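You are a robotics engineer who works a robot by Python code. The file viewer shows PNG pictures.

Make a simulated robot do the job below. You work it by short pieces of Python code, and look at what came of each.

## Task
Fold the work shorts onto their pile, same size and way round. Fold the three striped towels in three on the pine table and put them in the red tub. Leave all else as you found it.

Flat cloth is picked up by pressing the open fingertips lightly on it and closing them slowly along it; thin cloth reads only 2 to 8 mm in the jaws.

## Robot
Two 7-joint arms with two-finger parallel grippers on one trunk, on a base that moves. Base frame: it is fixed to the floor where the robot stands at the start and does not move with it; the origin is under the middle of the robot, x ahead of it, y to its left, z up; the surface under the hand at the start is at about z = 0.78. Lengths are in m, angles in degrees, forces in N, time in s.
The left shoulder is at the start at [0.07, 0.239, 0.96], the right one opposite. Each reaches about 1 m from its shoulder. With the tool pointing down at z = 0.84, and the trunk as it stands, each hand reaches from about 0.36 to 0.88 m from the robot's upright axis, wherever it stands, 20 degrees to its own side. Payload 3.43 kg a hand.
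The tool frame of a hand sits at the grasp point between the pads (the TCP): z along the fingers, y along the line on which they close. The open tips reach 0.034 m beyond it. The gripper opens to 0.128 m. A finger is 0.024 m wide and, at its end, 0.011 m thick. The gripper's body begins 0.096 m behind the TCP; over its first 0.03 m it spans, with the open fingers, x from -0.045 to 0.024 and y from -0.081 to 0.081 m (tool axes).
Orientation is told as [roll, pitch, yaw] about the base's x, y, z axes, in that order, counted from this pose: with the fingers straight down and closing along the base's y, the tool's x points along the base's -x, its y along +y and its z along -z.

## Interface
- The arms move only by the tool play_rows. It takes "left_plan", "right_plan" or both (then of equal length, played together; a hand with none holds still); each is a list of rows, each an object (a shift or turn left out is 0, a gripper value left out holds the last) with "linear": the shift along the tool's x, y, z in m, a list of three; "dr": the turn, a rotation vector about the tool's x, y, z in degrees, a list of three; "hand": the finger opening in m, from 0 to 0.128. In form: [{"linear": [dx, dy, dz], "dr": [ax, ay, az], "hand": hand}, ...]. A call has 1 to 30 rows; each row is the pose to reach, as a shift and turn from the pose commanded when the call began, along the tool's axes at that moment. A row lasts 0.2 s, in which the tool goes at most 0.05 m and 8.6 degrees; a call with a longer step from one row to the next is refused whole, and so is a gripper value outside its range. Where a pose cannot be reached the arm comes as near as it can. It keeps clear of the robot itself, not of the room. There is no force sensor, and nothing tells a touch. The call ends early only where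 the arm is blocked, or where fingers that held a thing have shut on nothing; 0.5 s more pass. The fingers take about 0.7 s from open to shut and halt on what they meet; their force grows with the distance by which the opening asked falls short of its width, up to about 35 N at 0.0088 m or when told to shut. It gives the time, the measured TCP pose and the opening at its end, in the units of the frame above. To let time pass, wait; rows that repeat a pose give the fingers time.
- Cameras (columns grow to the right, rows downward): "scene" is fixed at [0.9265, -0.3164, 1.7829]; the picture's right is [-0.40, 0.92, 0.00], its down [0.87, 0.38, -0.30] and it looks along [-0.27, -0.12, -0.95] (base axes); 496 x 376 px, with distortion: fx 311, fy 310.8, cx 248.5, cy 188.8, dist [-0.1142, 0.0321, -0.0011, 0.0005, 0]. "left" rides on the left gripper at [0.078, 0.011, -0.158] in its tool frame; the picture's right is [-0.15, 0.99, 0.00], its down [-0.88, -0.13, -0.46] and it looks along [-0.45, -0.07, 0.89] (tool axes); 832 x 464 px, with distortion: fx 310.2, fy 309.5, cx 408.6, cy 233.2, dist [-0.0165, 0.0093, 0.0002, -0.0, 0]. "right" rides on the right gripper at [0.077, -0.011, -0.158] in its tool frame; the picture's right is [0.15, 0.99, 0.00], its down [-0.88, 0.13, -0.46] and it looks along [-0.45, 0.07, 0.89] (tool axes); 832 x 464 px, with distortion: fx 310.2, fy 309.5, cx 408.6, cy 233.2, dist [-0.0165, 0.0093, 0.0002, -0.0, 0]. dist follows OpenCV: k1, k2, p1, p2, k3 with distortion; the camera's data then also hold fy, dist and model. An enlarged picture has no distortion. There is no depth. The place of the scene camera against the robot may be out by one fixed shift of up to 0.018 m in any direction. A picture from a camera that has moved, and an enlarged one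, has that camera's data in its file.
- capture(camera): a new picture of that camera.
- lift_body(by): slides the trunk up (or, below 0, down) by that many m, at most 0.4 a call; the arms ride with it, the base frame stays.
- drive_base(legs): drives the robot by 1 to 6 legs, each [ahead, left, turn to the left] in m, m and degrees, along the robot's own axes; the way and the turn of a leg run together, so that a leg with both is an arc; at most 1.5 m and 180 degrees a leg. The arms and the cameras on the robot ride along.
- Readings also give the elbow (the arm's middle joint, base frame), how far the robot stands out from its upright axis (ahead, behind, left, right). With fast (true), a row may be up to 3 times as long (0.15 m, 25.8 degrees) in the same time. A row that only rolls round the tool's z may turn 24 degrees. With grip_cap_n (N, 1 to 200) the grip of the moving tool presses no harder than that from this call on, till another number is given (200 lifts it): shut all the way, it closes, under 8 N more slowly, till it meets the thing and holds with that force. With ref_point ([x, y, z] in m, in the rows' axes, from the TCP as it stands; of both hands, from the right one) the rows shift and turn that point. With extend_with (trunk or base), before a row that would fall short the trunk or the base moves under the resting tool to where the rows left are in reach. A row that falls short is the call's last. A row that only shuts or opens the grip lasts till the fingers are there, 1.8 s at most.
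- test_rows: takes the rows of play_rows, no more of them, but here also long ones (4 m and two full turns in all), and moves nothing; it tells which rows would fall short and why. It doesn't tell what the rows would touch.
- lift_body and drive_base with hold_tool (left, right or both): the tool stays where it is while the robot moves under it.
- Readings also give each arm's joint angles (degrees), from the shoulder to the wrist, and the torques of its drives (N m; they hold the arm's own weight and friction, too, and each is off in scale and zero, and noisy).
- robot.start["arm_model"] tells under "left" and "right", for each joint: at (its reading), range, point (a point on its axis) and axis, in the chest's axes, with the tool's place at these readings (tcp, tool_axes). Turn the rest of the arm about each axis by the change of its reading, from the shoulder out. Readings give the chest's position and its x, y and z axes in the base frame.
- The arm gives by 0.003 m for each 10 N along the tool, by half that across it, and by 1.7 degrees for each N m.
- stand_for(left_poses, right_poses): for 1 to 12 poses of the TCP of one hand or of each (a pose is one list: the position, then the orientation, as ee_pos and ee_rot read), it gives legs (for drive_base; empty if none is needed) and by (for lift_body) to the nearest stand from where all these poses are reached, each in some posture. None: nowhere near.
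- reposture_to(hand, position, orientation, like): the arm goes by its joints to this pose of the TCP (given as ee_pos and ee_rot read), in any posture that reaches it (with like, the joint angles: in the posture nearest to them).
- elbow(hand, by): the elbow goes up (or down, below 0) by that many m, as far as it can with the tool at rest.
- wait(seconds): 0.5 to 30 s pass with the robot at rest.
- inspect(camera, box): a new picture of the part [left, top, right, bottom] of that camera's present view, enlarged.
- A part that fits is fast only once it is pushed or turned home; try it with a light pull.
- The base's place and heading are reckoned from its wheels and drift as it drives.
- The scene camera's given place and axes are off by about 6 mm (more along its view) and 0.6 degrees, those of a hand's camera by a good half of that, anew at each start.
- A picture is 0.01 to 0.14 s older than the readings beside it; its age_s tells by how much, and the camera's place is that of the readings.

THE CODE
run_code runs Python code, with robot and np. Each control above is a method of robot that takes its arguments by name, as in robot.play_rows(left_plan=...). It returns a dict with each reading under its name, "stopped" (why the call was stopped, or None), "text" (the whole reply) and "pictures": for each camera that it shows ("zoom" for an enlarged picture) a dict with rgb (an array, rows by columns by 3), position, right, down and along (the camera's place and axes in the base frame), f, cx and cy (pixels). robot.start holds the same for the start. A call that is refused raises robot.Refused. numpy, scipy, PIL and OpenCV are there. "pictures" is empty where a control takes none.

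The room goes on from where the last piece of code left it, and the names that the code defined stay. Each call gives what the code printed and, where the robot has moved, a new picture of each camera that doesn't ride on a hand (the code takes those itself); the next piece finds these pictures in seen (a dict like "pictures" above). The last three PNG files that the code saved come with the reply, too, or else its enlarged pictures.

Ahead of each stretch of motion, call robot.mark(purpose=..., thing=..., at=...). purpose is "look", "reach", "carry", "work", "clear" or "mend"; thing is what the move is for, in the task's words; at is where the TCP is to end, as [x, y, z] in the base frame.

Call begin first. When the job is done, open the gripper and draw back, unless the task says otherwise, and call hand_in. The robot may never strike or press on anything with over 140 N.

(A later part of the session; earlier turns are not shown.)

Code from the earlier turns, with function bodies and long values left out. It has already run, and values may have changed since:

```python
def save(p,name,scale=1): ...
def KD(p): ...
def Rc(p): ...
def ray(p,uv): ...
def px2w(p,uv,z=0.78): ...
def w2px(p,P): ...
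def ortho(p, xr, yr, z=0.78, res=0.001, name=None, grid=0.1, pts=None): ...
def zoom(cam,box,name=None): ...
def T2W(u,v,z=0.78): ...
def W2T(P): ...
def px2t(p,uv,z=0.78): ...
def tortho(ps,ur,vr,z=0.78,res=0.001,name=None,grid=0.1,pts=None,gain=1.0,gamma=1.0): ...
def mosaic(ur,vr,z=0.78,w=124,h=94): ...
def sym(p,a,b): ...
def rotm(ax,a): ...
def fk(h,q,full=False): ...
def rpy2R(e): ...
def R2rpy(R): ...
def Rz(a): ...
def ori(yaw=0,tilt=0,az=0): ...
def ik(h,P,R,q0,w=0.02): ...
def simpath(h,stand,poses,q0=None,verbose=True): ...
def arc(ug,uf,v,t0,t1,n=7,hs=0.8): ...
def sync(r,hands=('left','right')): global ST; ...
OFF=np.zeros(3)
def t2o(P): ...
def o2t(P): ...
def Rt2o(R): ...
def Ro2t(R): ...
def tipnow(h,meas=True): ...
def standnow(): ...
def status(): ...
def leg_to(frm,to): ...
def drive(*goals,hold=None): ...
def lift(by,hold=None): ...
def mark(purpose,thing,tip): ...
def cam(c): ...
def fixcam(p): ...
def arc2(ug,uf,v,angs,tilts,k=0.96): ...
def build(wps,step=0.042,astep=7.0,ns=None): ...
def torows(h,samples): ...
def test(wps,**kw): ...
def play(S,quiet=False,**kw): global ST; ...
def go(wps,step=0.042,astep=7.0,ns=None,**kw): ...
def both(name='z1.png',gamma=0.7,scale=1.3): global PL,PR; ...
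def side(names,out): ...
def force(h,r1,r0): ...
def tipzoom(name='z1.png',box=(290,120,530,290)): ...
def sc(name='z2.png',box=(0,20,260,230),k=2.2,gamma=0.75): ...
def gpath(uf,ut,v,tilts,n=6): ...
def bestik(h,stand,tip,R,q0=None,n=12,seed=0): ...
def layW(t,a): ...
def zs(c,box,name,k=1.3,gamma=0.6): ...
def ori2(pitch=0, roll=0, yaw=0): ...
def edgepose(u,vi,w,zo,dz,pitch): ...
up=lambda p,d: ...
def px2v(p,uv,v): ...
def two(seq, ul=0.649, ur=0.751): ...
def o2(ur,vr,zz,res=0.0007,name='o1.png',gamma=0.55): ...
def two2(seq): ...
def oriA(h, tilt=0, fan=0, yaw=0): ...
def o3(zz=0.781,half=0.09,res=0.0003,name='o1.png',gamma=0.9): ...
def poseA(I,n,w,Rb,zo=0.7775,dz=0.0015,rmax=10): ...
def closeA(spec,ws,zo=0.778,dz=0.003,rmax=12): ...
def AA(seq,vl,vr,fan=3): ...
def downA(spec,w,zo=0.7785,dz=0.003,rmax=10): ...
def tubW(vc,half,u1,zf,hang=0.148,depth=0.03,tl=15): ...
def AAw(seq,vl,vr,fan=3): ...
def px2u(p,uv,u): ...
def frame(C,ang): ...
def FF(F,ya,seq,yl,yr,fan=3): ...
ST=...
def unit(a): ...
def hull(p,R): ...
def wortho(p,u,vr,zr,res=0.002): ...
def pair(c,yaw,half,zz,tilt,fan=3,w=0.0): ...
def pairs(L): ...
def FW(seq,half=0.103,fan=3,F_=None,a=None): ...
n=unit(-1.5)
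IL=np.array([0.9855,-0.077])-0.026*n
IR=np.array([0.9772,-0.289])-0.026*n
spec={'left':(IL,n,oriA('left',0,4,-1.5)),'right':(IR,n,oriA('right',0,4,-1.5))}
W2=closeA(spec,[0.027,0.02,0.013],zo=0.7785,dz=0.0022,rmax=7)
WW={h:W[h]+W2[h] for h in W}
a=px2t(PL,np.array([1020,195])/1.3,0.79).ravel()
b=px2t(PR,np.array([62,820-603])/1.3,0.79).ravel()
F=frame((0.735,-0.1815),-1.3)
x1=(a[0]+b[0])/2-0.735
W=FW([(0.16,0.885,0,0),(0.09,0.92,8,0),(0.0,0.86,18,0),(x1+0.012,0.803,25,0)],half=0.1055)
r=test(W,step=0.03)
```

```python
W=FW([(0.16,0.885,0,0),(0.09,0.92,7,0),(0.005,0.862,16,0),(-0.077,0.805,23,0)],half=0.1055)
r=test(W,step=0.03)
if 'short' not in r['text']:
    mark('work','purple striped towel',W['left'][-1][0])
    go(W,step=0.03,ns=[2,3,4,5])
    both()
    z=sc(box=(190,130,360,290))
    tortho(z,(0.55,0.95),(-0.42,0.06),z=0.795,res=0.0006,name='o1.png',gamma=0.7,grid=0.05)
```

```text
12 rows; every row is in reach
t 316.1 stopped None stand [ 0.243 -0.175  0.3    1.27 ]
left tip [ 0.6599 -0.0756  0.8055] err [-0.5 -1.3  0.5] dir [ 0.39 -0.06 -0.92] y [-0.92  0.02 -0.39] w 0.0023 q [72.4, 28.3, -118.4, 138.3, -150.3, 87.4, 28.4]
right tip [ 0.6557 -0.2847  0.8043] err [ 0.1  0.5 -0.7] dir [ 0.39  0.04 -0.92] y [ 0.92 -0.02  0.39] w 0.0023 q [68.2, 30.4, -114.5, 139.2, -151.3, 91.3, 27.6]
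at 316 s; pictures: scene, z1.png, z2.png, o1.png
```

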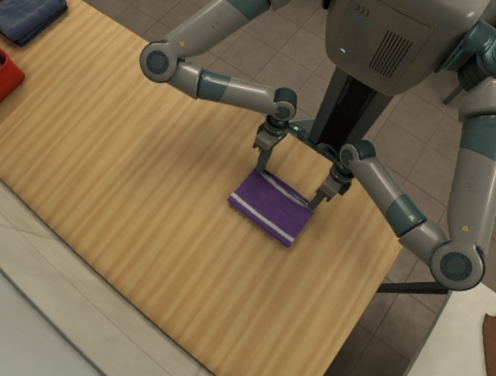

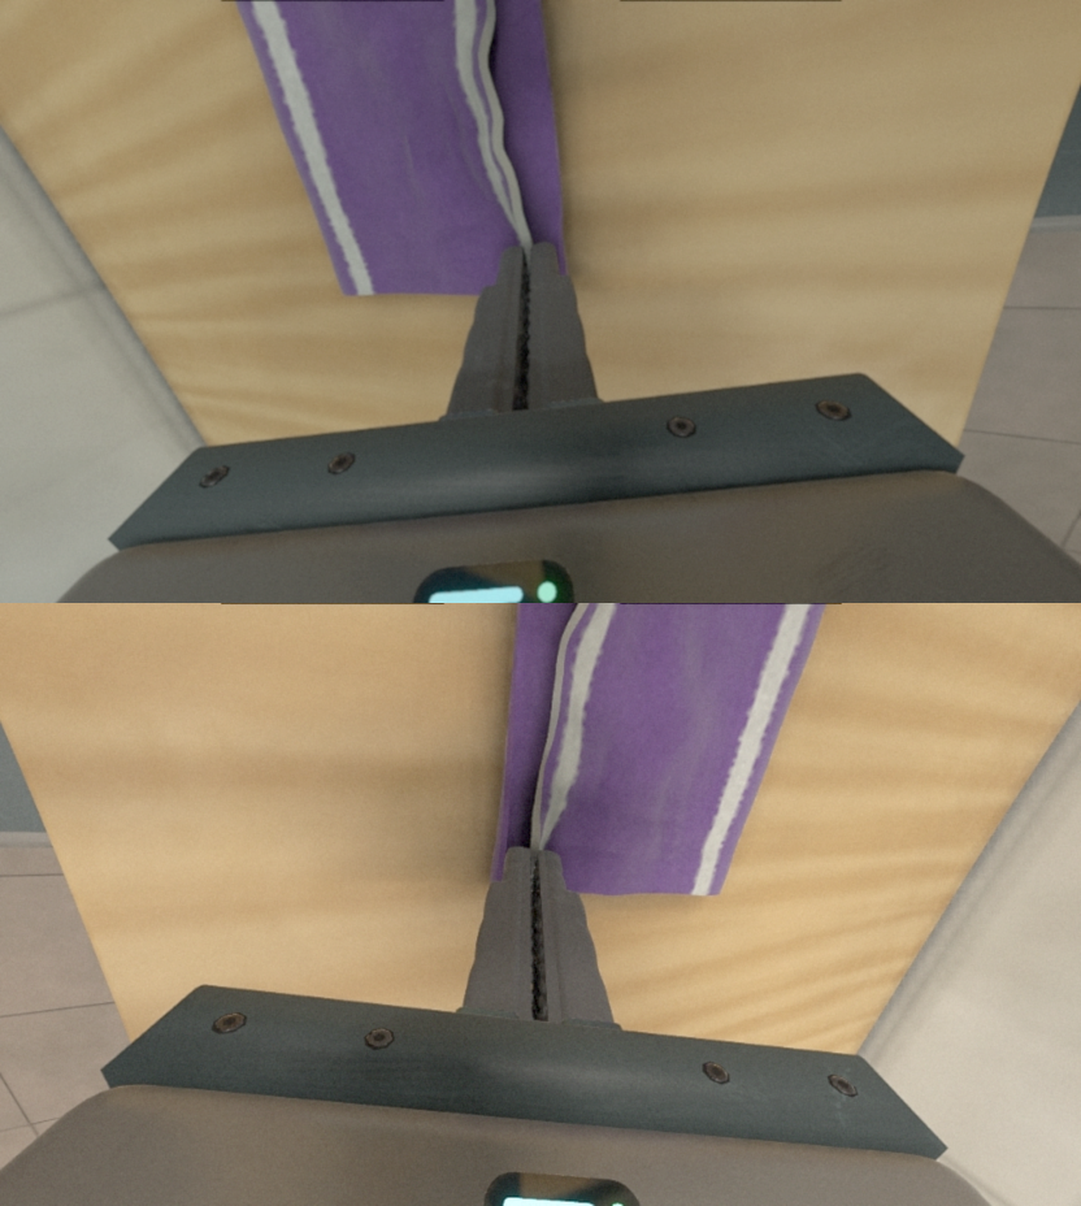

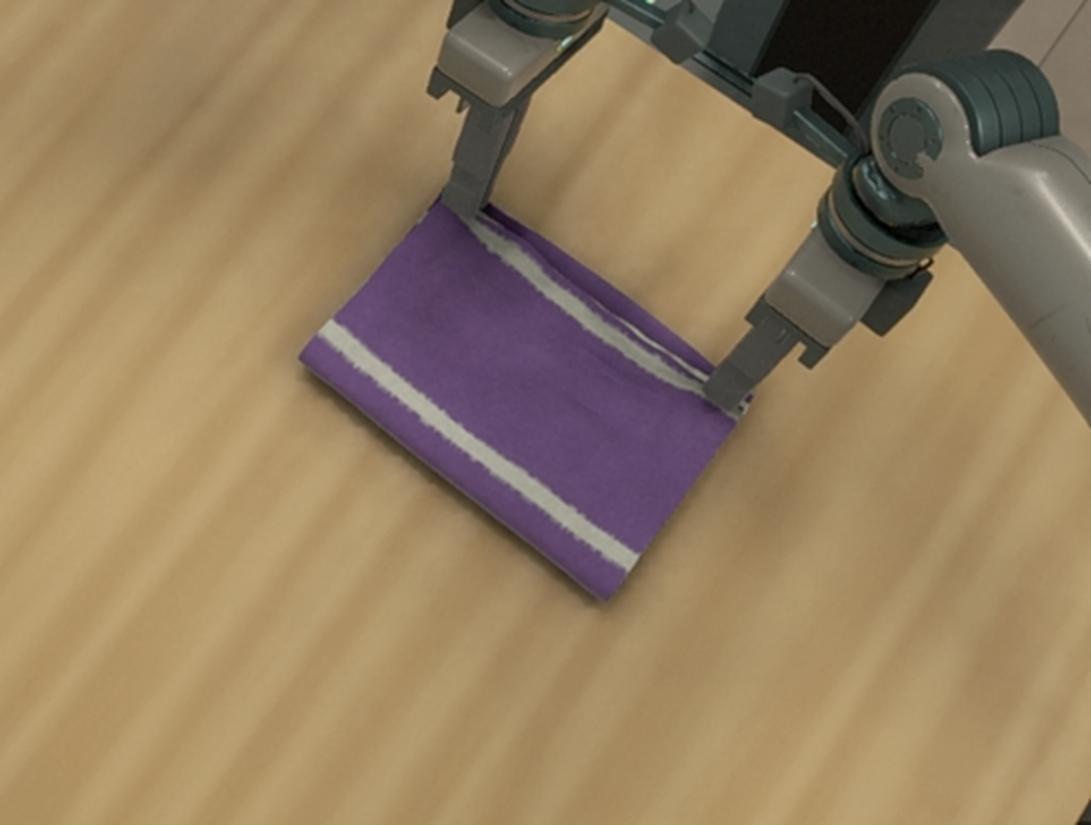

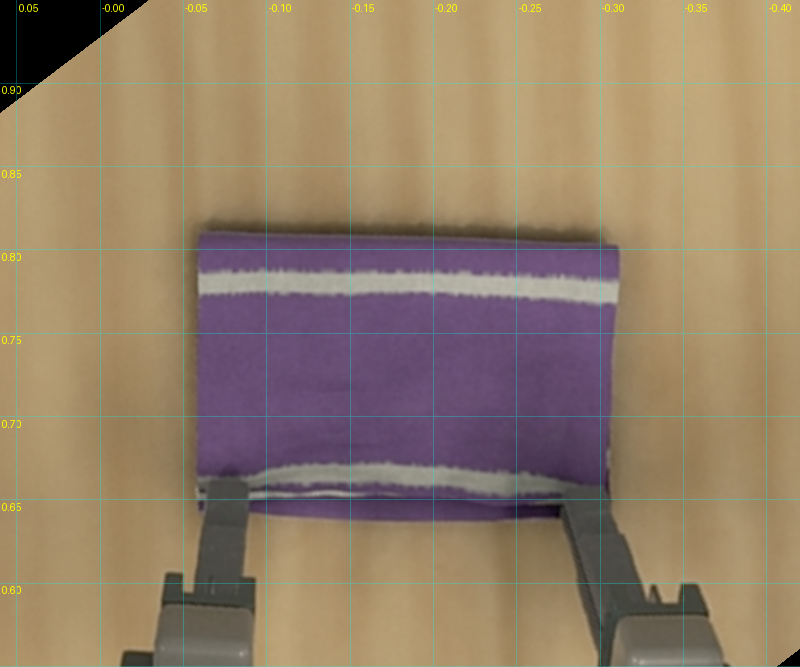

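```python
W=FW([(-0.078,0.806,23,0.016),(-0.083,0.818,19,0.035),(-0.078,0.838,8,0.056)],half=0.1035)
W={h:[(p[0]+(np.array([0,-0.004 if h=='left' else 0.004,0]) if i==2 else 0),p[1],p[2]) for i,p in enumerate(l)] for h,l in W.items()}
r=test(W,ns=[2,2,2])
if 'short' not in r['text']:
    mark('clear','purple striped towel',W['left'][-1][0])
    go(W,ns=[2,2,2])
    robot.wait(seconds=1.0)
    both(); o3(0.792,gamma=0.8)
    z=sc(box=(190,130,360,290))
```

```text
6 rows; every row is in reach
t 317.9 stopped None stand [ 0.243 -0.175  0.3    1.269]
left tip [ 0.6587 -0.0805  0.838 ] err [-0.7 -0.3 -0. ] dir [ 0.14 -0.06 -0.99] y [-0.99  0.02 -0.14] w 0.0565 q [80.7, 30.1, -112.0, 134.1, -123.9, 76.7, 19.0]
right tip [ 0.6546 -0.279   0.8369] err [-0.1  0.2 -1.1] dir [ 0.15  0.05 -0.99] y [ 0.99 -0.03  0.14] w 0.0565 q [75.3, 32.7, -106.5, 135.5, -125.5, 82.1, 19.1]
at 319 s; pictures: scene, b.png, o1.png, z2.png
```

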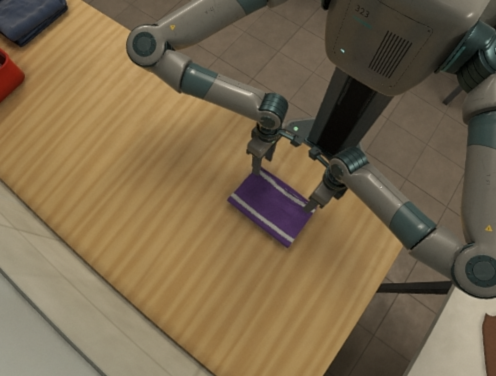

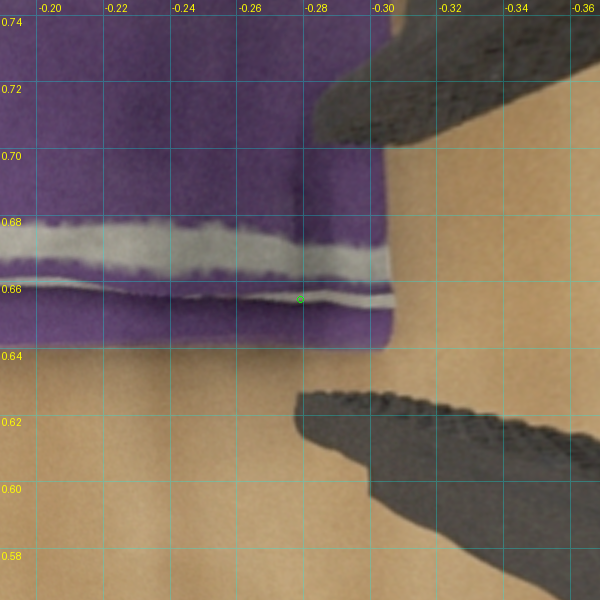

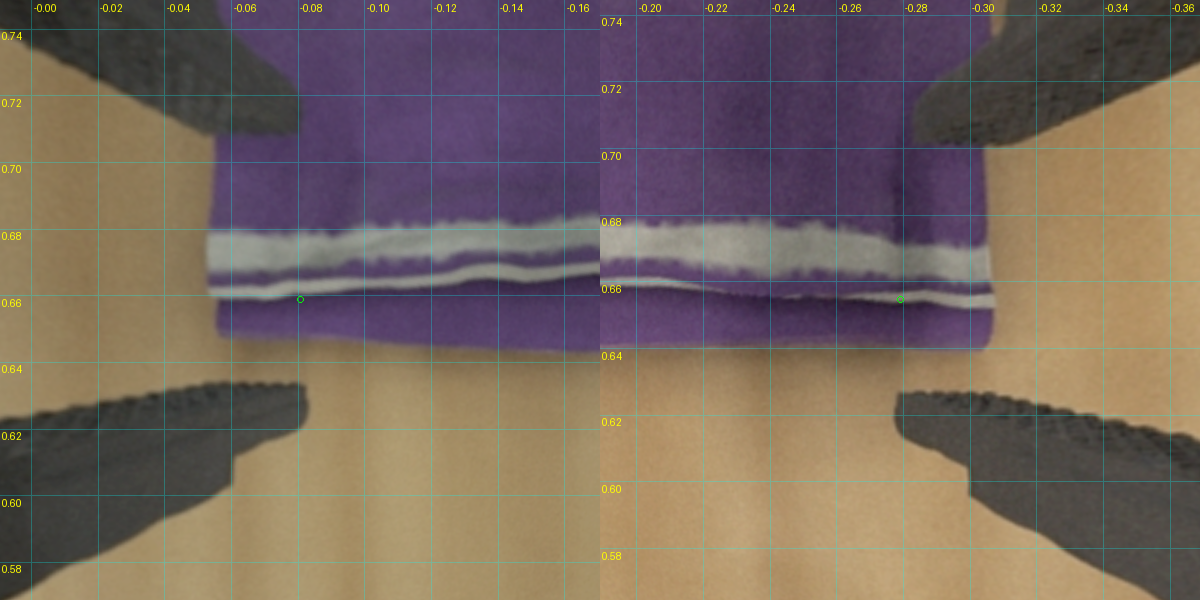

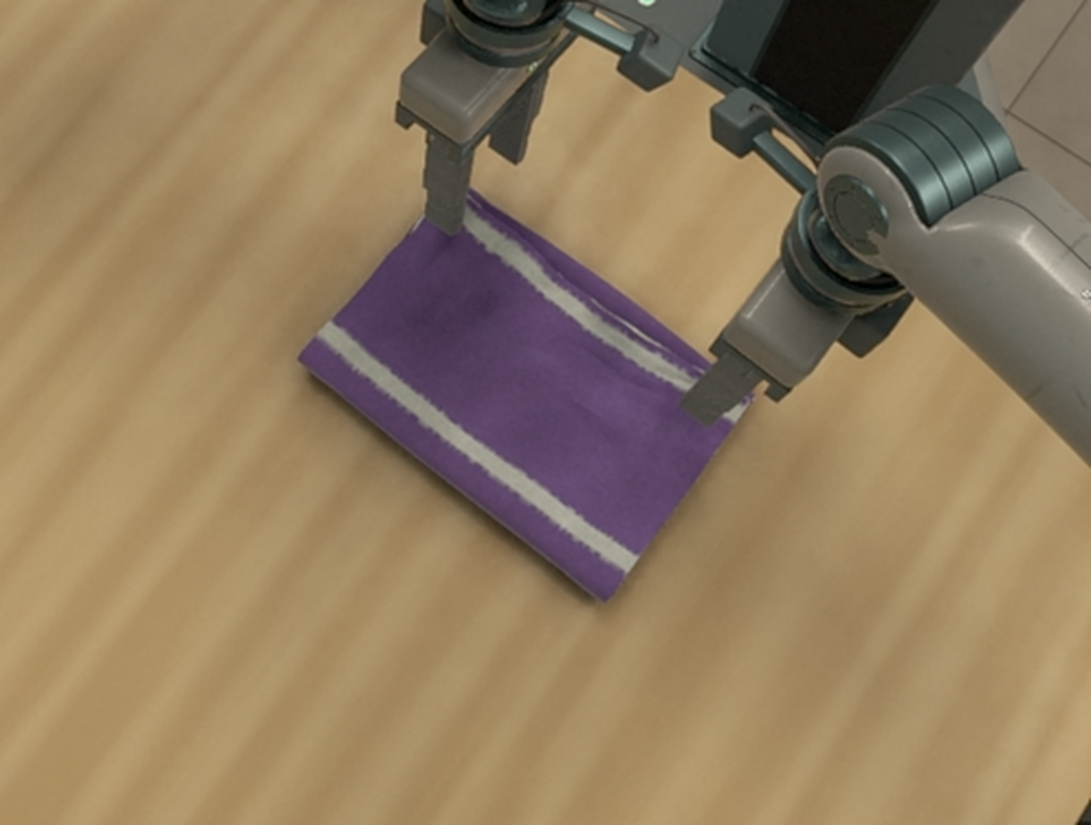

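```python
n=-unit(-1.5)
IL=np.array([0.647,-0.084])-0.042*n; IR=np.array([0.640,-0.278])-0.042*n
spec={'left':(IL,n,oriA('left',0,3,-1.5)),'right':(IR,n,oriA('right',0,3,-1.5))}
W=downA(spec,0.052,zo=0.7795,dz=0.005,rmax=14); W2=closeA(spec,[0.04,0.028,0.017],zo=0.7795,dz=0.005,rmax=14)
WW={h:W[h]+W2[h] for h in W}
r=test(WW,ns=[2,2,2,2,2,2])
if 'short' not in r['text']:
    mark('reach','folded purple towel',W2['left'][-1][0])
    go(W,ns=[2,2]); go(W2,ns=[2,2,2,2])
    pl,pr=W2['left'][-1][0],W2['right'][-1][0]
    W={'left':[(pl+[0.003,0,0.014],None,0.0),(pl+[0.025,0,0.065],oriA('left',10,3,-1.5),0.0)],'right':[(pr+[0.003,0,0.014],None,0.0),(pr+[0.025,0,0.065],oriA('right',10,3,-1.5),0.0)]}
    mark('carry','folded purple towel',W['left'][-1][0])
    go(W,ns=[2,2])
    both(); tipzoom('z3.png'); z=sc(box=(190,130,360,290))
```

```text
12 rows; every row is in reach
t 320.0 stopped None stand [ 0.243 -0.175  0.3    1.27 ]
left tip [ 0.6631 -0.0847  0.7864] err [-0.1 -0.2  3.8] dir [ 0.1  -0.06 -0.99] y [-0.99  0.02 -0.1 ] w 0.0525 q [75.7, 29.2, -113.7, 127.1, -126.3, 72.7, 15.2]
right tip [ 0.6561 -0.2784  0.7854] err [-0.  -0.   2.8] dir [ 0.11  0.05 -0.99] y [ 0.99 -0.03  0.1 ] w 0.0527 q [71.1, 32.3, -109.2, 129.0, -128.3, 77.3, 15.6]
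t 322.5 stopped None stand [ 0.243 -0.175  0.3    1.27 ]
left tip [ 0.6834 -0.0866  0.7869] err [-2.7 -1.6  6.1] dir [ 0.24 -0.06 -0.97] y [-0.97  0.03 -0.25] w 0.0126 q [74.9, 28.7, -115.3, 128.7, -136.9, 75.7, 19.3]
right tip [ 0.6769 -0.2774  0.7858] err [-2.2  1.7  5. ] dir [ 0.25  0.05 -0.97] y [ 0.97 -0.02  0.25] w 0.0128 q [69.8, 31.9, -110.2, 130.4, -138.5, 80.4, 18.7]
t 324.6 stopped None stand [ 0.243 -0.175  0.3    1.271]
left tip [ 0.7105 -0.0855  0.8465] err [-0.5 -0.5  0.7] dir [ 0.17 -0.06 -0.98] y [-0.98  0.03 -0.17] w 0.0078 q [82.5, 30.0, -110.2, 127.8, -121.3, 74.6, 12.4]
right tip [ 0.7036 -0.2788  0.8454] err [-0.5  0.2 -0.5] dir [ 0.18  0.05 -0.98] y [ 0.98 -0.02  0.18] w 0.0122 q [77.6, 33.3, -105.4, 130.1, -123.6, 79.2, 13.4]
at 325 s; pictures: scene, z1.png, z3.png, z2.png
```

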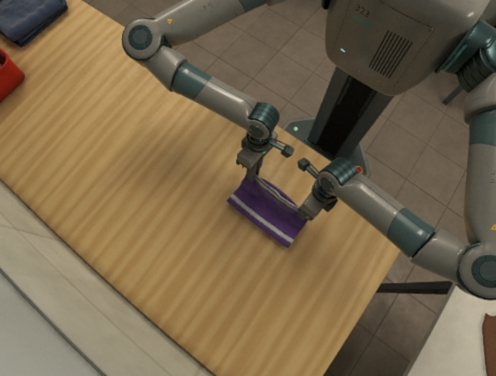

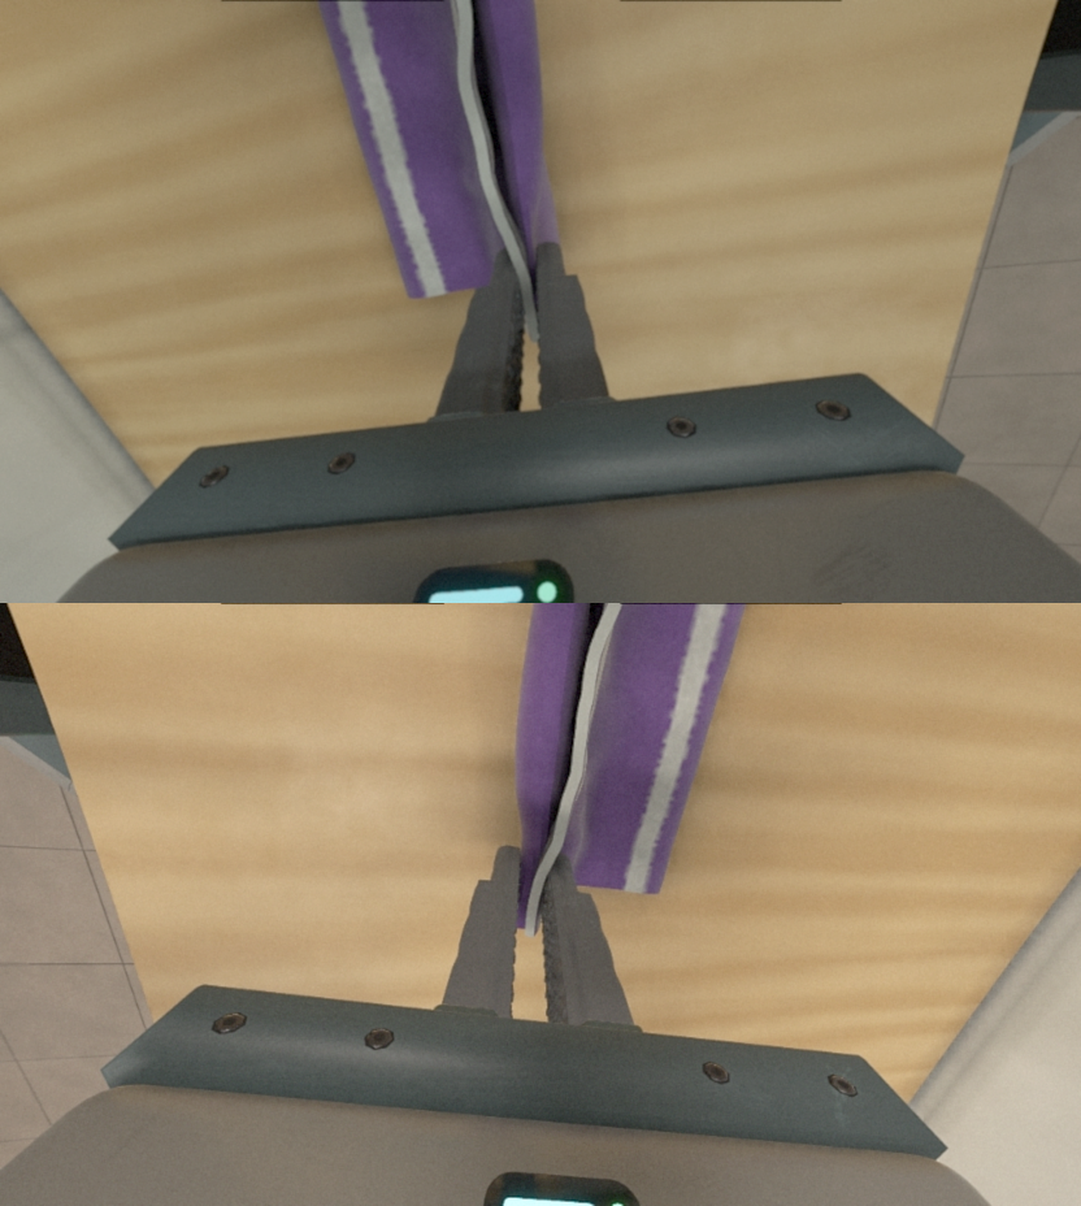

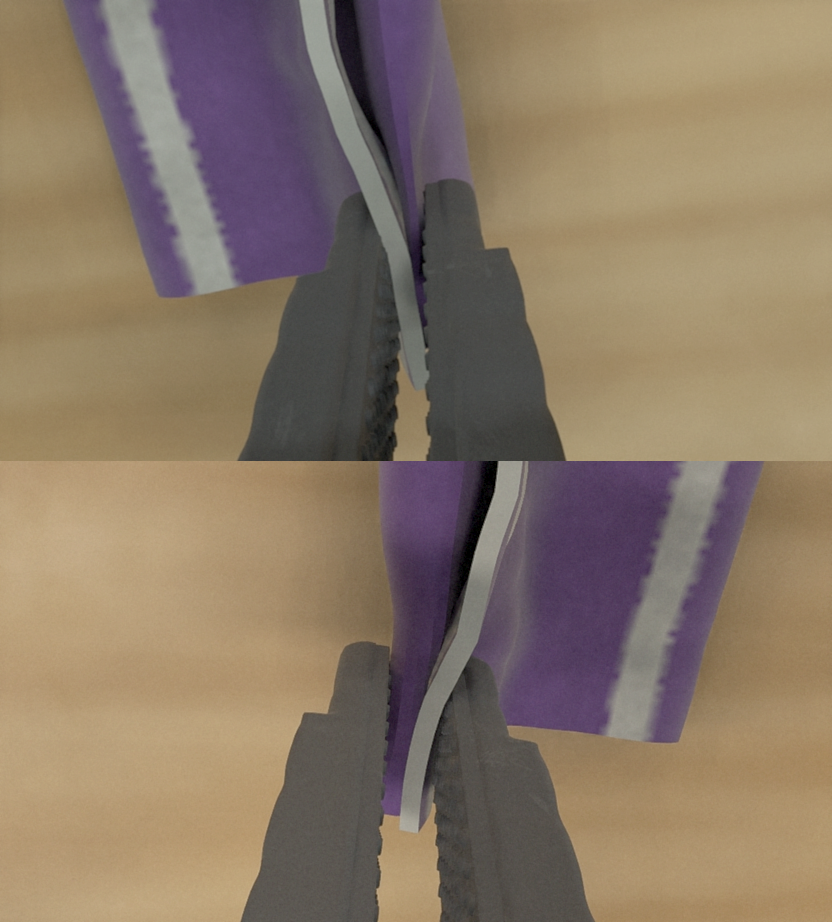

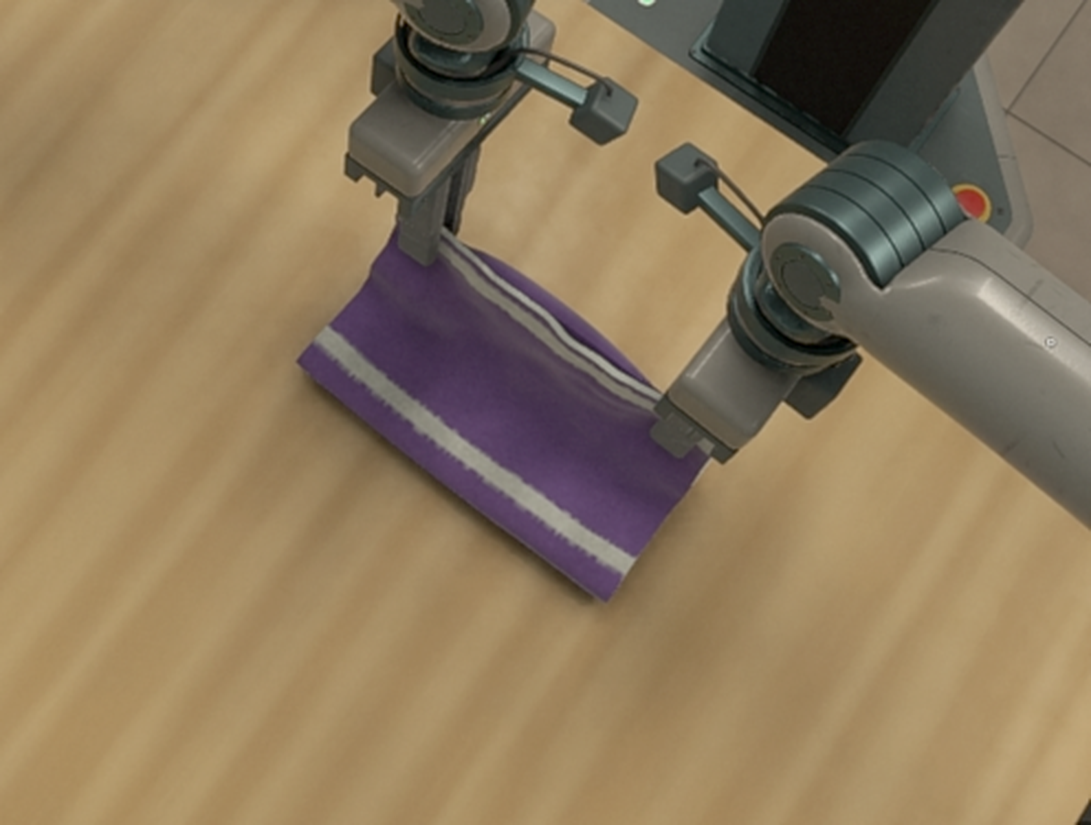

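```python
v0=standnow()[1]-0.155
W=pairs([pair((0.785,-0.19),-1,0.097,0.94,8),pair((0.87,-0.26),0,0.097,1.04,7),pair((0.93,v0),0,0.097,1.08,6)])
r=test(W,step=0.035)
if 'short' not in r['text']:
    mark('carry','folded purple towel',(1.02,-1.473+0.097,1.08))
    go(W,step=0.035)
    if min(ST['left_gripper_width'],ST['right_gripper_width'])>0.004:
        drive((0.335,-1.325,0.0))
        both(); o2((0.8,1.25),(-1.8,-1.2),0.88)
```

```text
11 rows; every row is in reach
t 327.8 stopped None stand [ 0.243 -0.175  0.3    1.27 ]
left tip [ 0.93   -0.2323  1.0798] err [ 0.   0.6 -0.2] dir [ 0.1  -0.05 -0.99] y [-0.99 -0.   -0.1 ] w 0.0078 q [100.8, 6.4, -94.8, 74.2, -83.2, 84.2, -22.8]
right tip [ 0.9296 -0.4274  1.0791] err [-0.4 -0.5 -0.9] dir [ 0.11  0.05 -0.99] y [ 0.99 -0.    0.11] w 0.012 q [99.7, 41.8, -92.8, 91.2, -85.7, 87.1, -40.5]
t 334.8 stopped None stand [ 0.347 -1.353  0.6    1.27 ]
left tip [ 1.0319 -1.4053  1.079 ] err [0. 0. 0.] dir [ 0.1  -0.05 -0.99] y [-0.99 -0.01 -0.1 ] w 0.0078 q [100.8, 6.3, -94.8, 74.1, -83.2, 84.3, -22.9]
right tip [ 1.0322 -1.6004  1.0781] err [0. 0. 0.] dir [ 0.11  0.05 -0.99] y [0.99 0.   0.11] w 0.012 q [99.7, 41.9, -92.8, 91.3, -85.7, 87.0, -40.4]
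at 335 s; pictures: scene, a.png, b.png, o1.png
```

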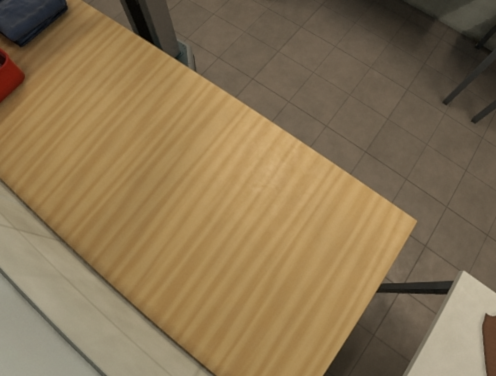

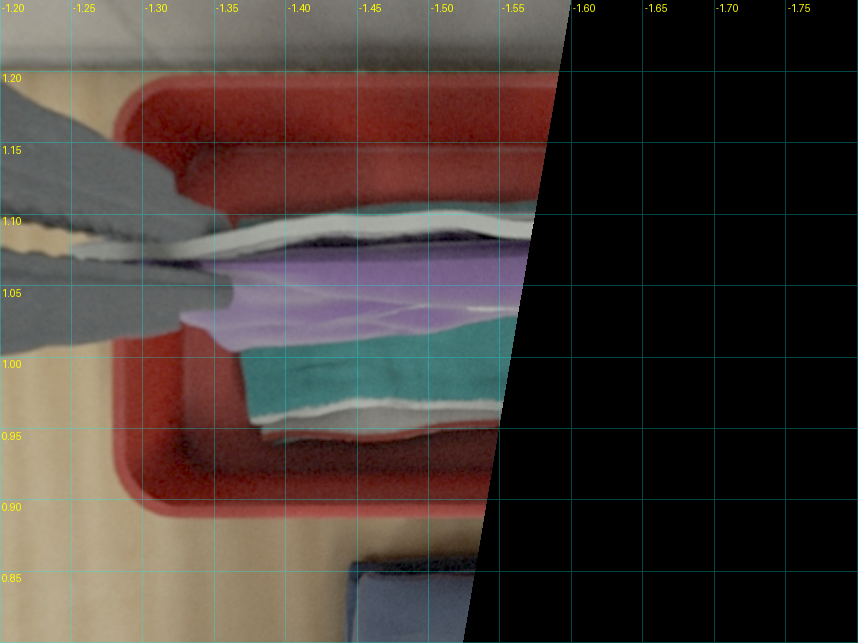

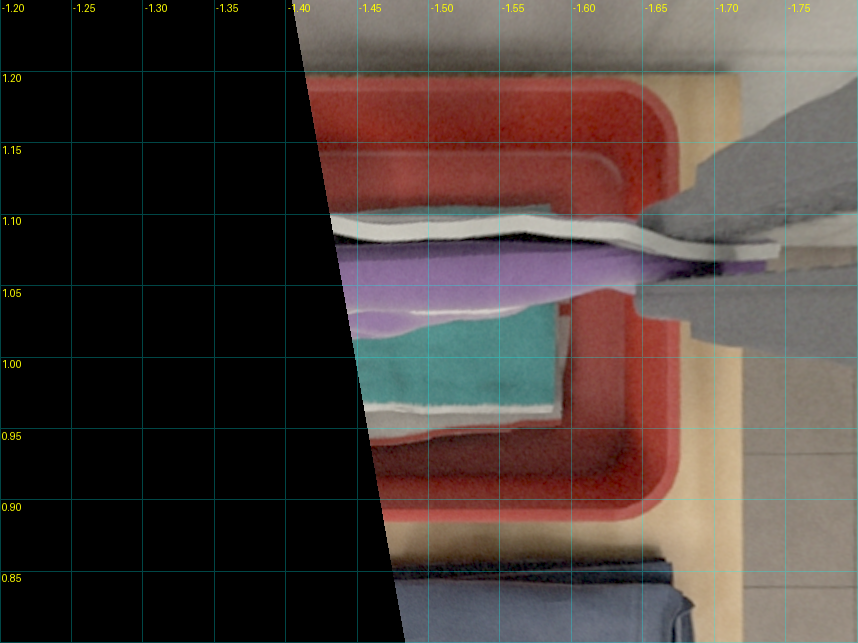

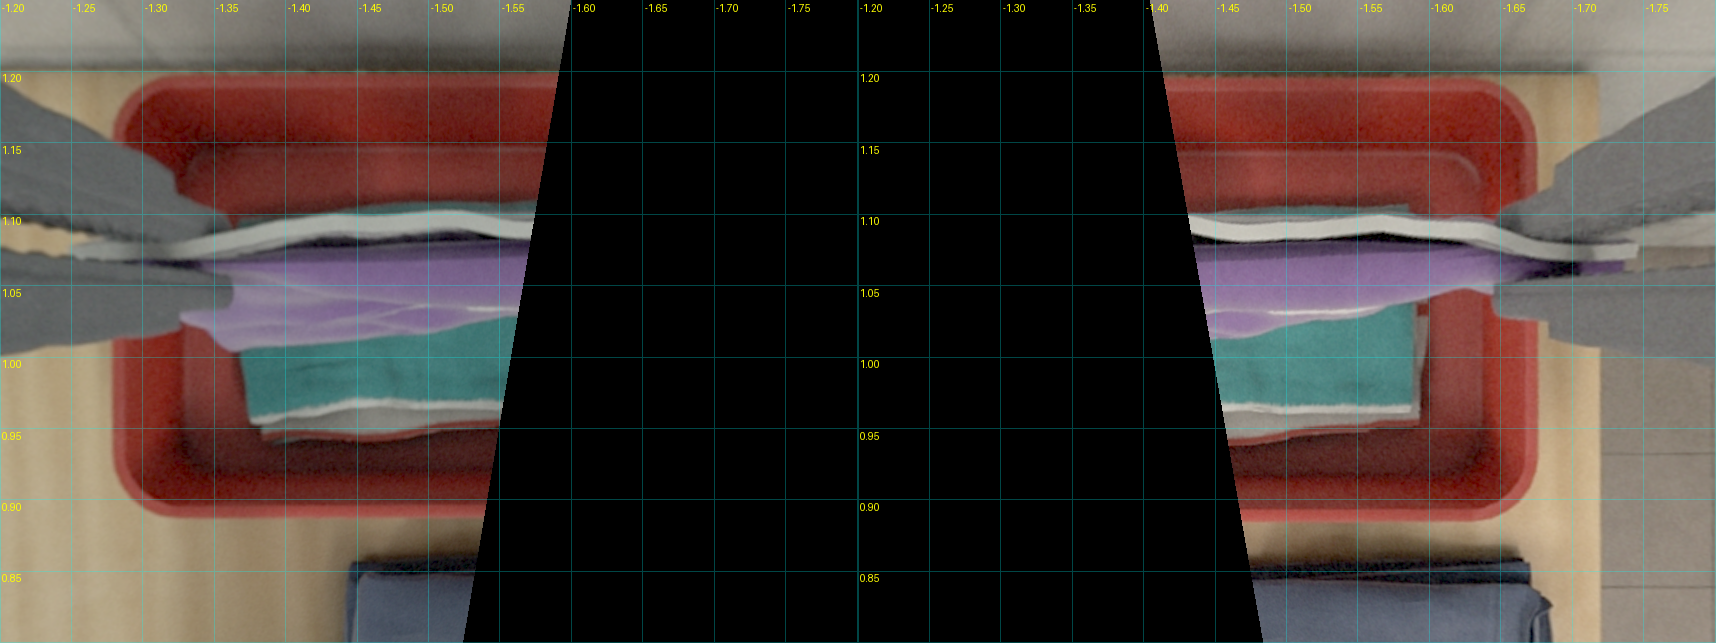

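```python
OFF[:2]+=np.array([0.016,-0.004])
vc=-1.472; zf=0.809
W=tubW(vc,0.097,1.11,zf,hang=0.146)
r=test(W,ns=[3,0,4,4,4])
if 'short' not in r['text']:
    mark('carry','folded purple towel',W['left'][-1][0])
    go(W,ns=[3,0,4,4,4])
    both(); o2((0.85,1.22),(-1.7,-1.25),0.82,res=0.0006)
    both()
```

```text
19 rows; every row is in reach
t 339.7 stopped None stand [ 0.331 -1.349  0.6    1.27 ]
left tip [ 0.967  -1.3745  0.8272] err [0.  0.5 1.2] dir [ 0.26 -0.05 -0.97] y [-0.97  0.   -0.26] w 0.008 q [83.4, 11.0, -109.2, 91.4, -113.4, 65.6, -2.0]
right tip [ 0.967  -1.5686  0.8265] err [-0.   0.4  0.5] dir [ 0.26  0.05 -0.96] y [0.97 0.   0.26] w 0.012 q [78.5, 43.8, -102.4, 104.9, -117.7, 64.0, -20.8]
at 340 s; pictures: scene, b.png, o1.png, z1.png
```

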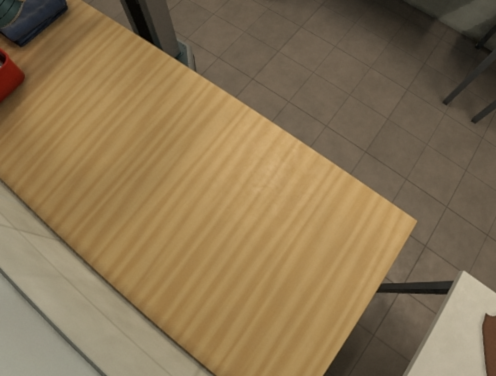

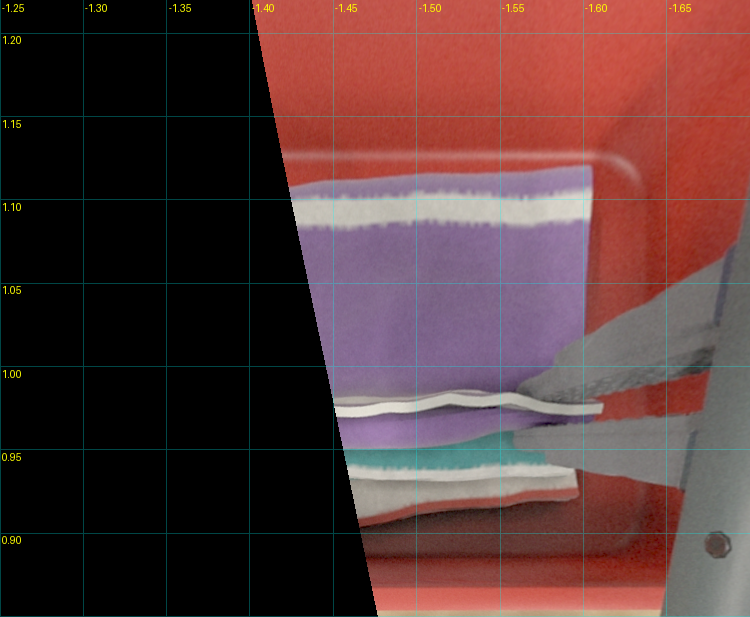

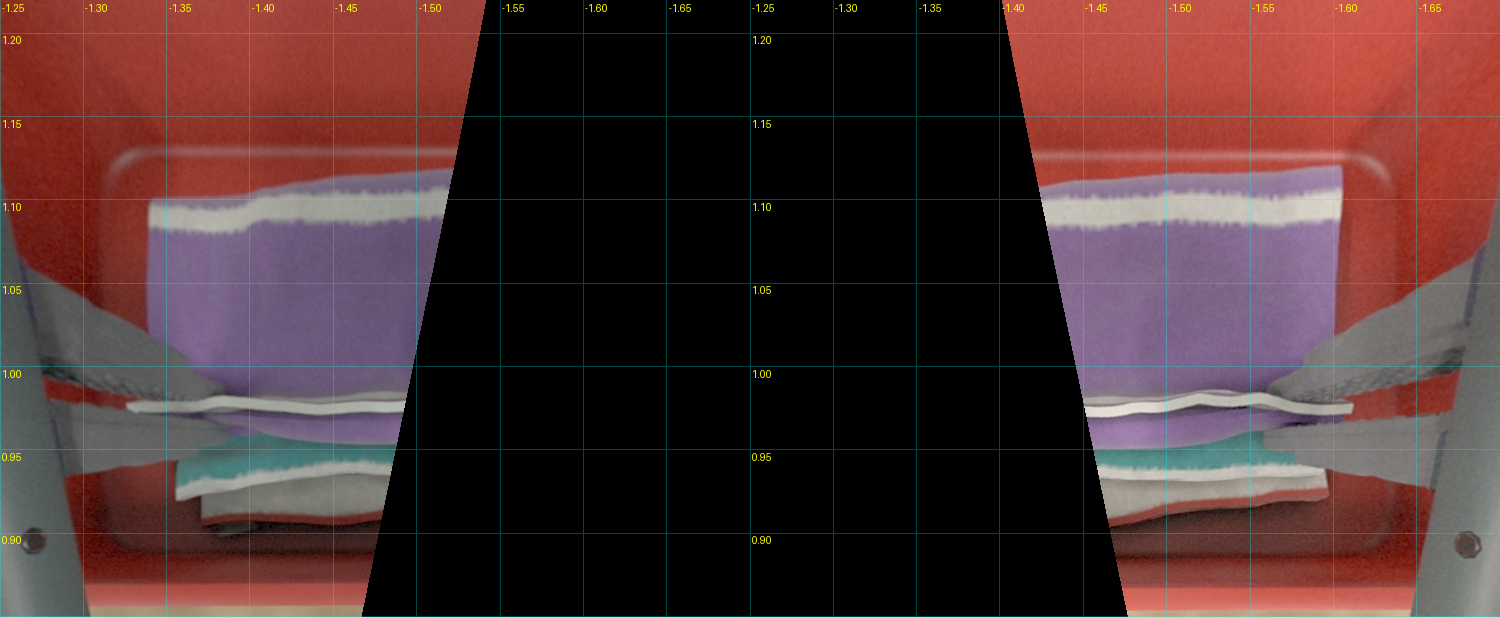

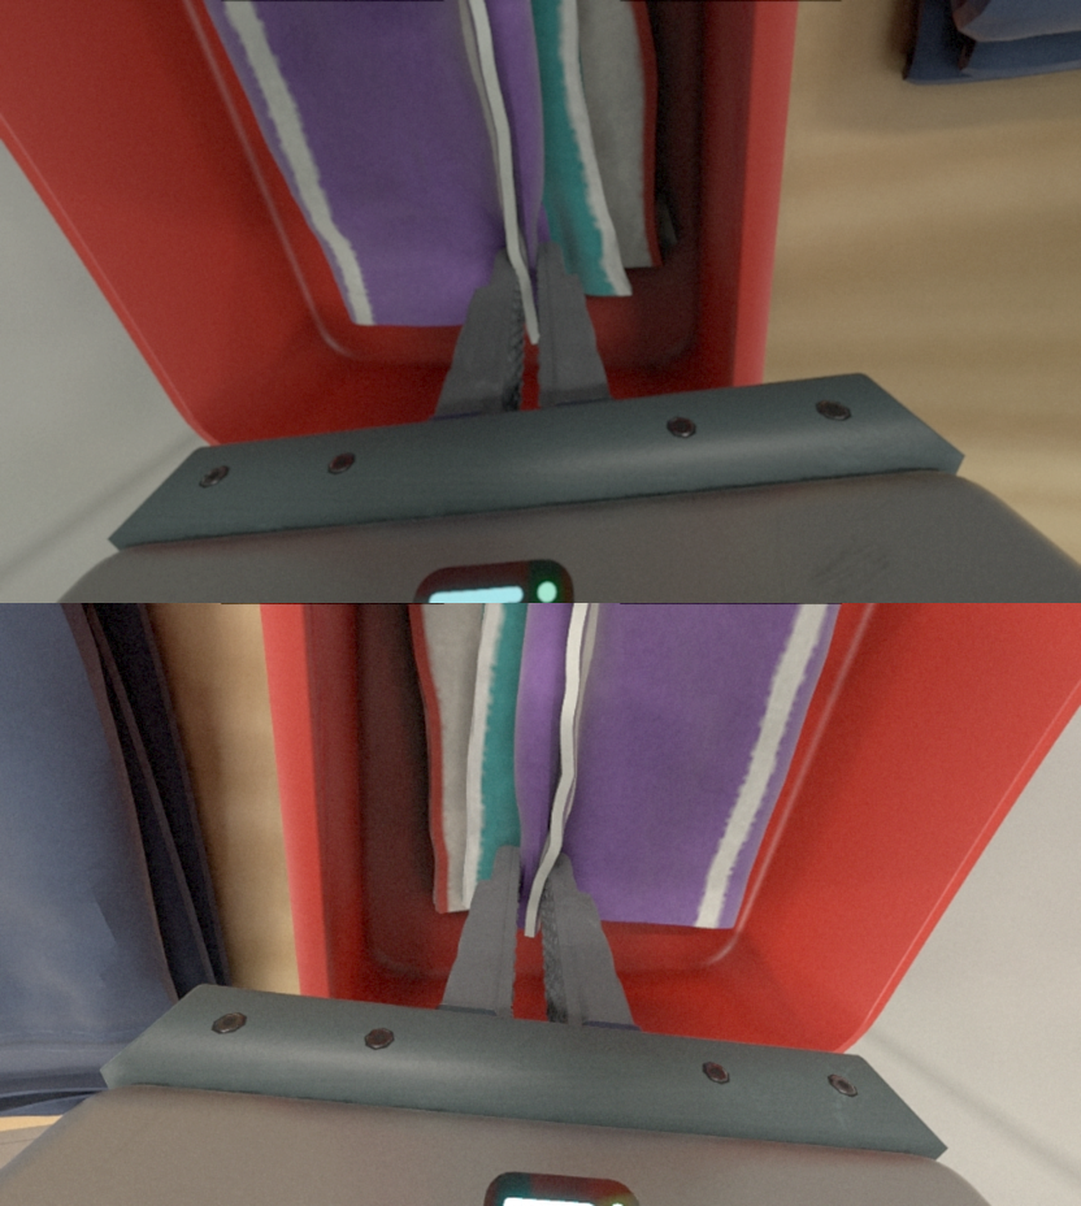

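```python
W=AAw([(0.962,zf+0.019,13,0.028),(0.936,zf+0.028,3,0.028),(0.938,0.88,0,0.03),(0.93,1.0,0,0.05)],vc+0.097,vc-0.097)
r=test(W,ns=[2,3,2,0])
if 'short' not in r['text']:
    mark('clear','folded purple towel',W['left'][-1][0])
    go(W,ns=[2,3,2,0])
    both(); o2((0.82,1.22),(-1.72,-1.22),0.82,res=0.0006)
    both()
```

```text
11 rows; every row is in reach
t 343.7 stopped None stand [ 0.331 -1.349  0.6    1.269]
left tip [ 0.9292 -1.3742  1.0009] err [-0.8  0.8  0.9] dir [ 0.   -0.05 -1.  ] y [-1. -0.  0.] w 0.05 q [96.4, 12.9, -98.4, 91.7, -83.5, 79.9, -12.6]
right tip [ 0.929  -1.5682  1.0009] err [-1.   0.8  0.9] dir [-0.    0.05 -1.  ] y [1. 0. 0.] w 0.0504 q [94.8, 44.2, -96.0, 105.1, -86.3, 84.0, -29.1]
at 344 s; pictures: scene, b.png, o1.png, z1.png
```

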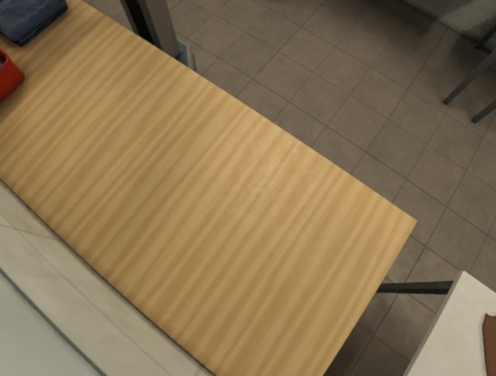

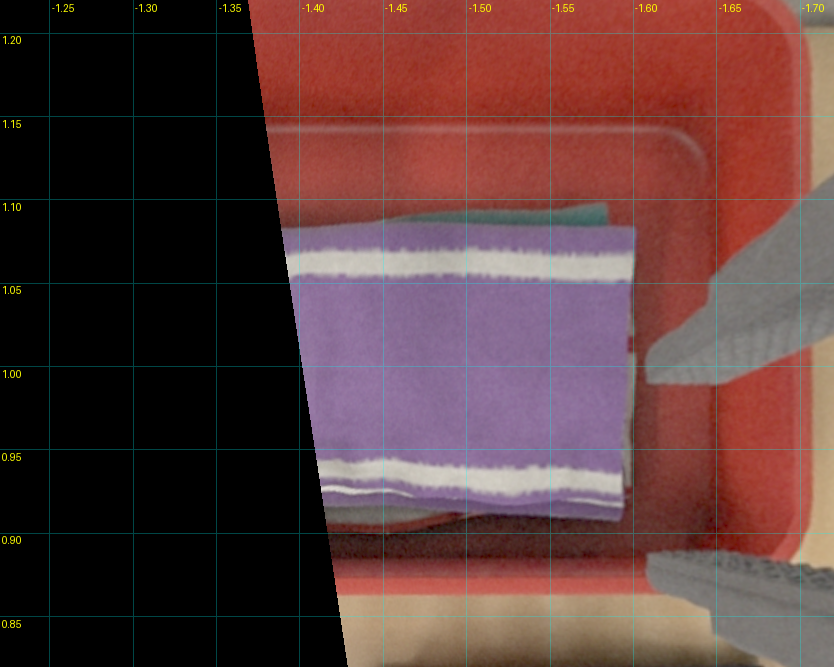

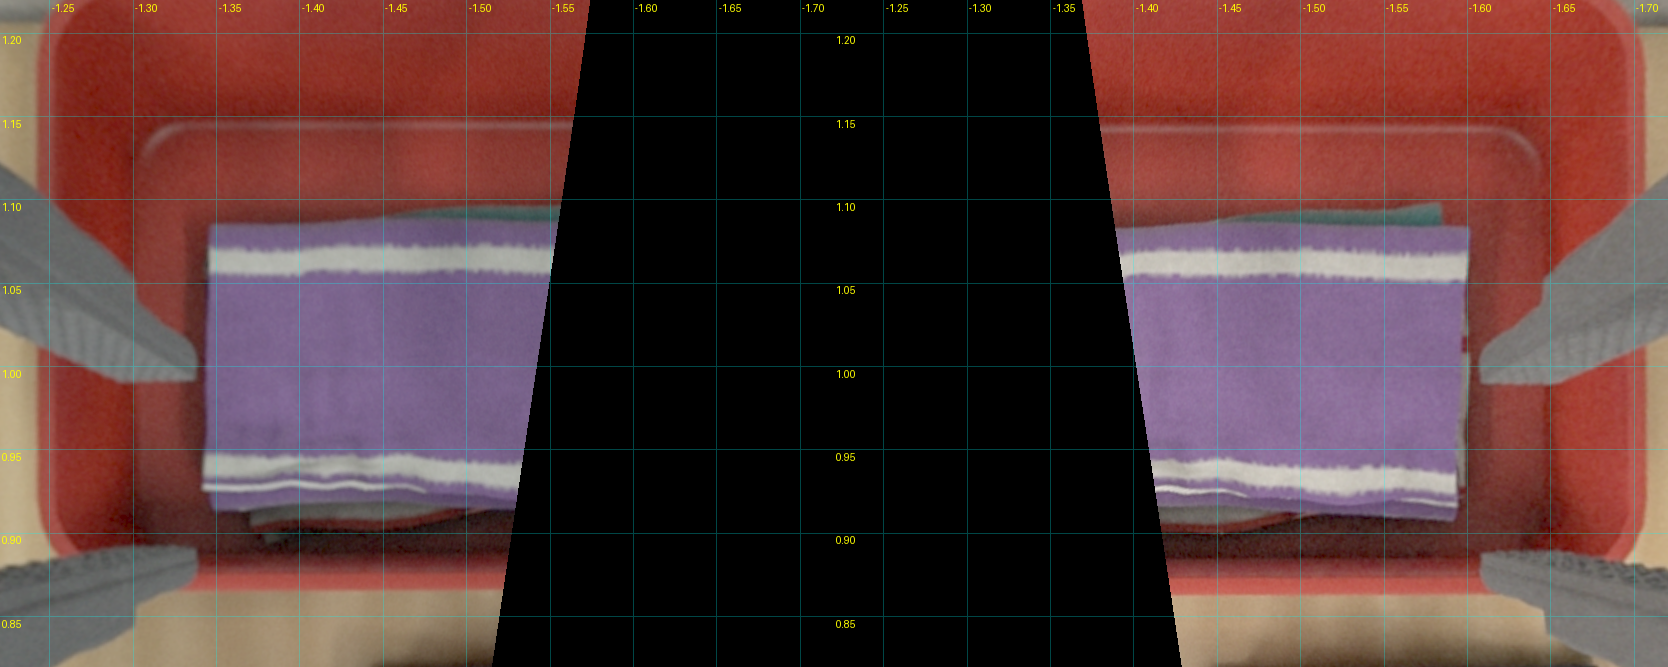

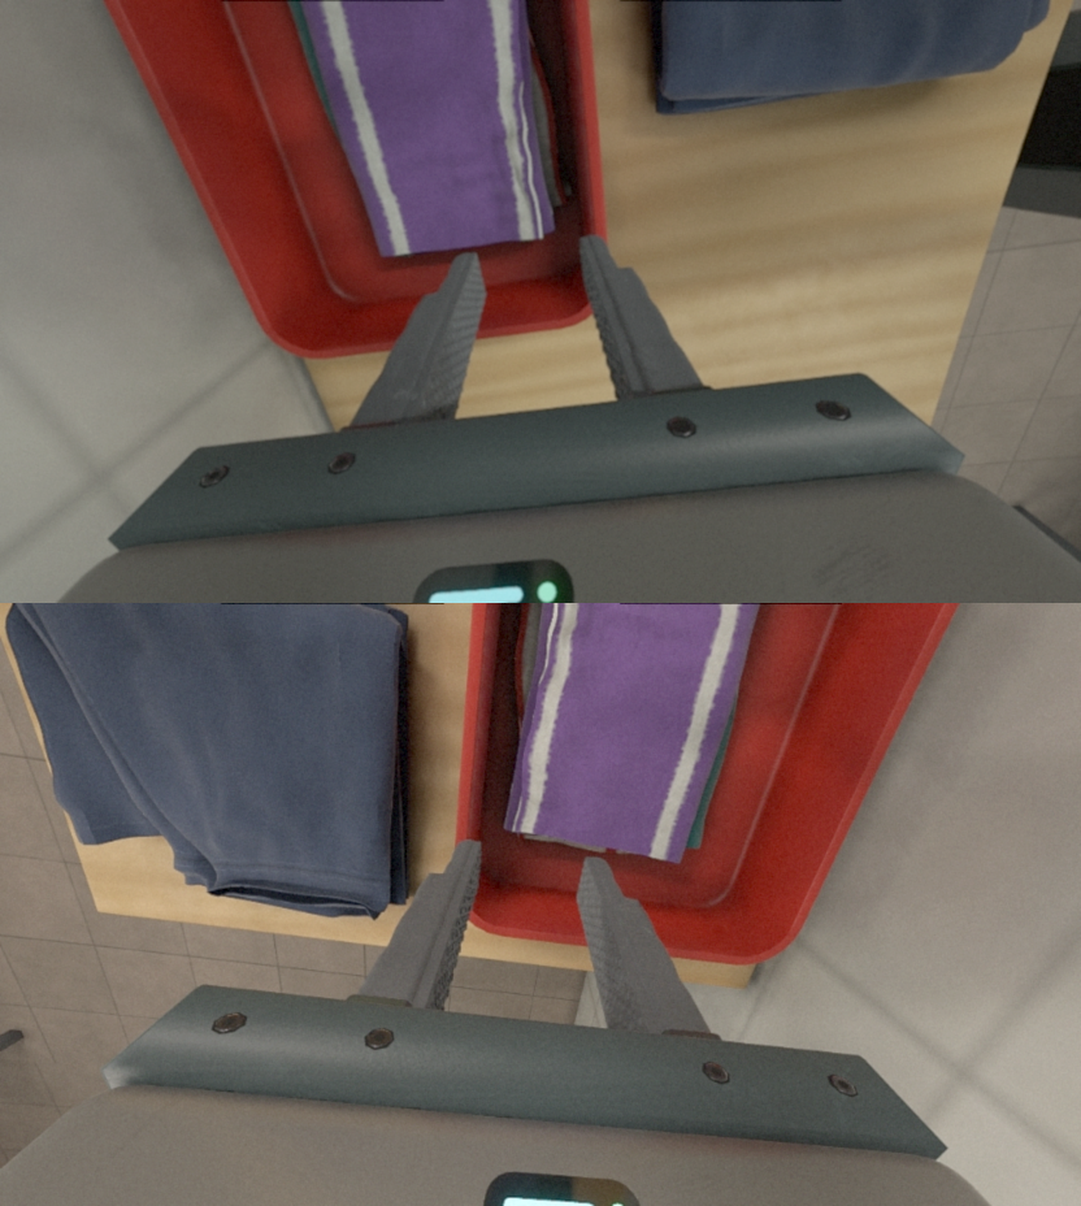

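```python
W=AAw([(0.80,1.10,0,0.10)],vc+0.10,vc-0.10)
r=test(W)
if 'short' not in r['text']:
    mark('clear','folded towels in the red tub',W['left'][-1][0])
    go(W,step=0.035)
    both(); tortho([PL,PR],(0.42,1.26),(-1.85,-1.15),z=0.825,res=0.0008,name='o1.png',gamma=0.6,grid=0.1)
    both()
```

```text
4 rows; every row is in reach
t 345.4 stopped None stand [ 0.331 -1.349  0.6    1.269]
left tip [ 0.7998 -1.3706  1.1006] err [-0.2  1.4  0.6] dir [ 0.   -0.05 -1.  ] y [-1. -0. -0.] w 0.0995 q [106.0, 16.0, -91.5, 113.8, -75.5, 83.5, 6.8]
right tip [ 0.7992 -1.5706  1.101 ] err [-0.8  1.4  1. ] dir [ 0.    0.05 -1.  ] y [ 1. -0.  0.] w 0.1 q [105.5, 51.9, -90.9, 127.4, -75.2, 90.5, -13.7]
at 345 s; pictures: scene, o1.png, z1.png
```

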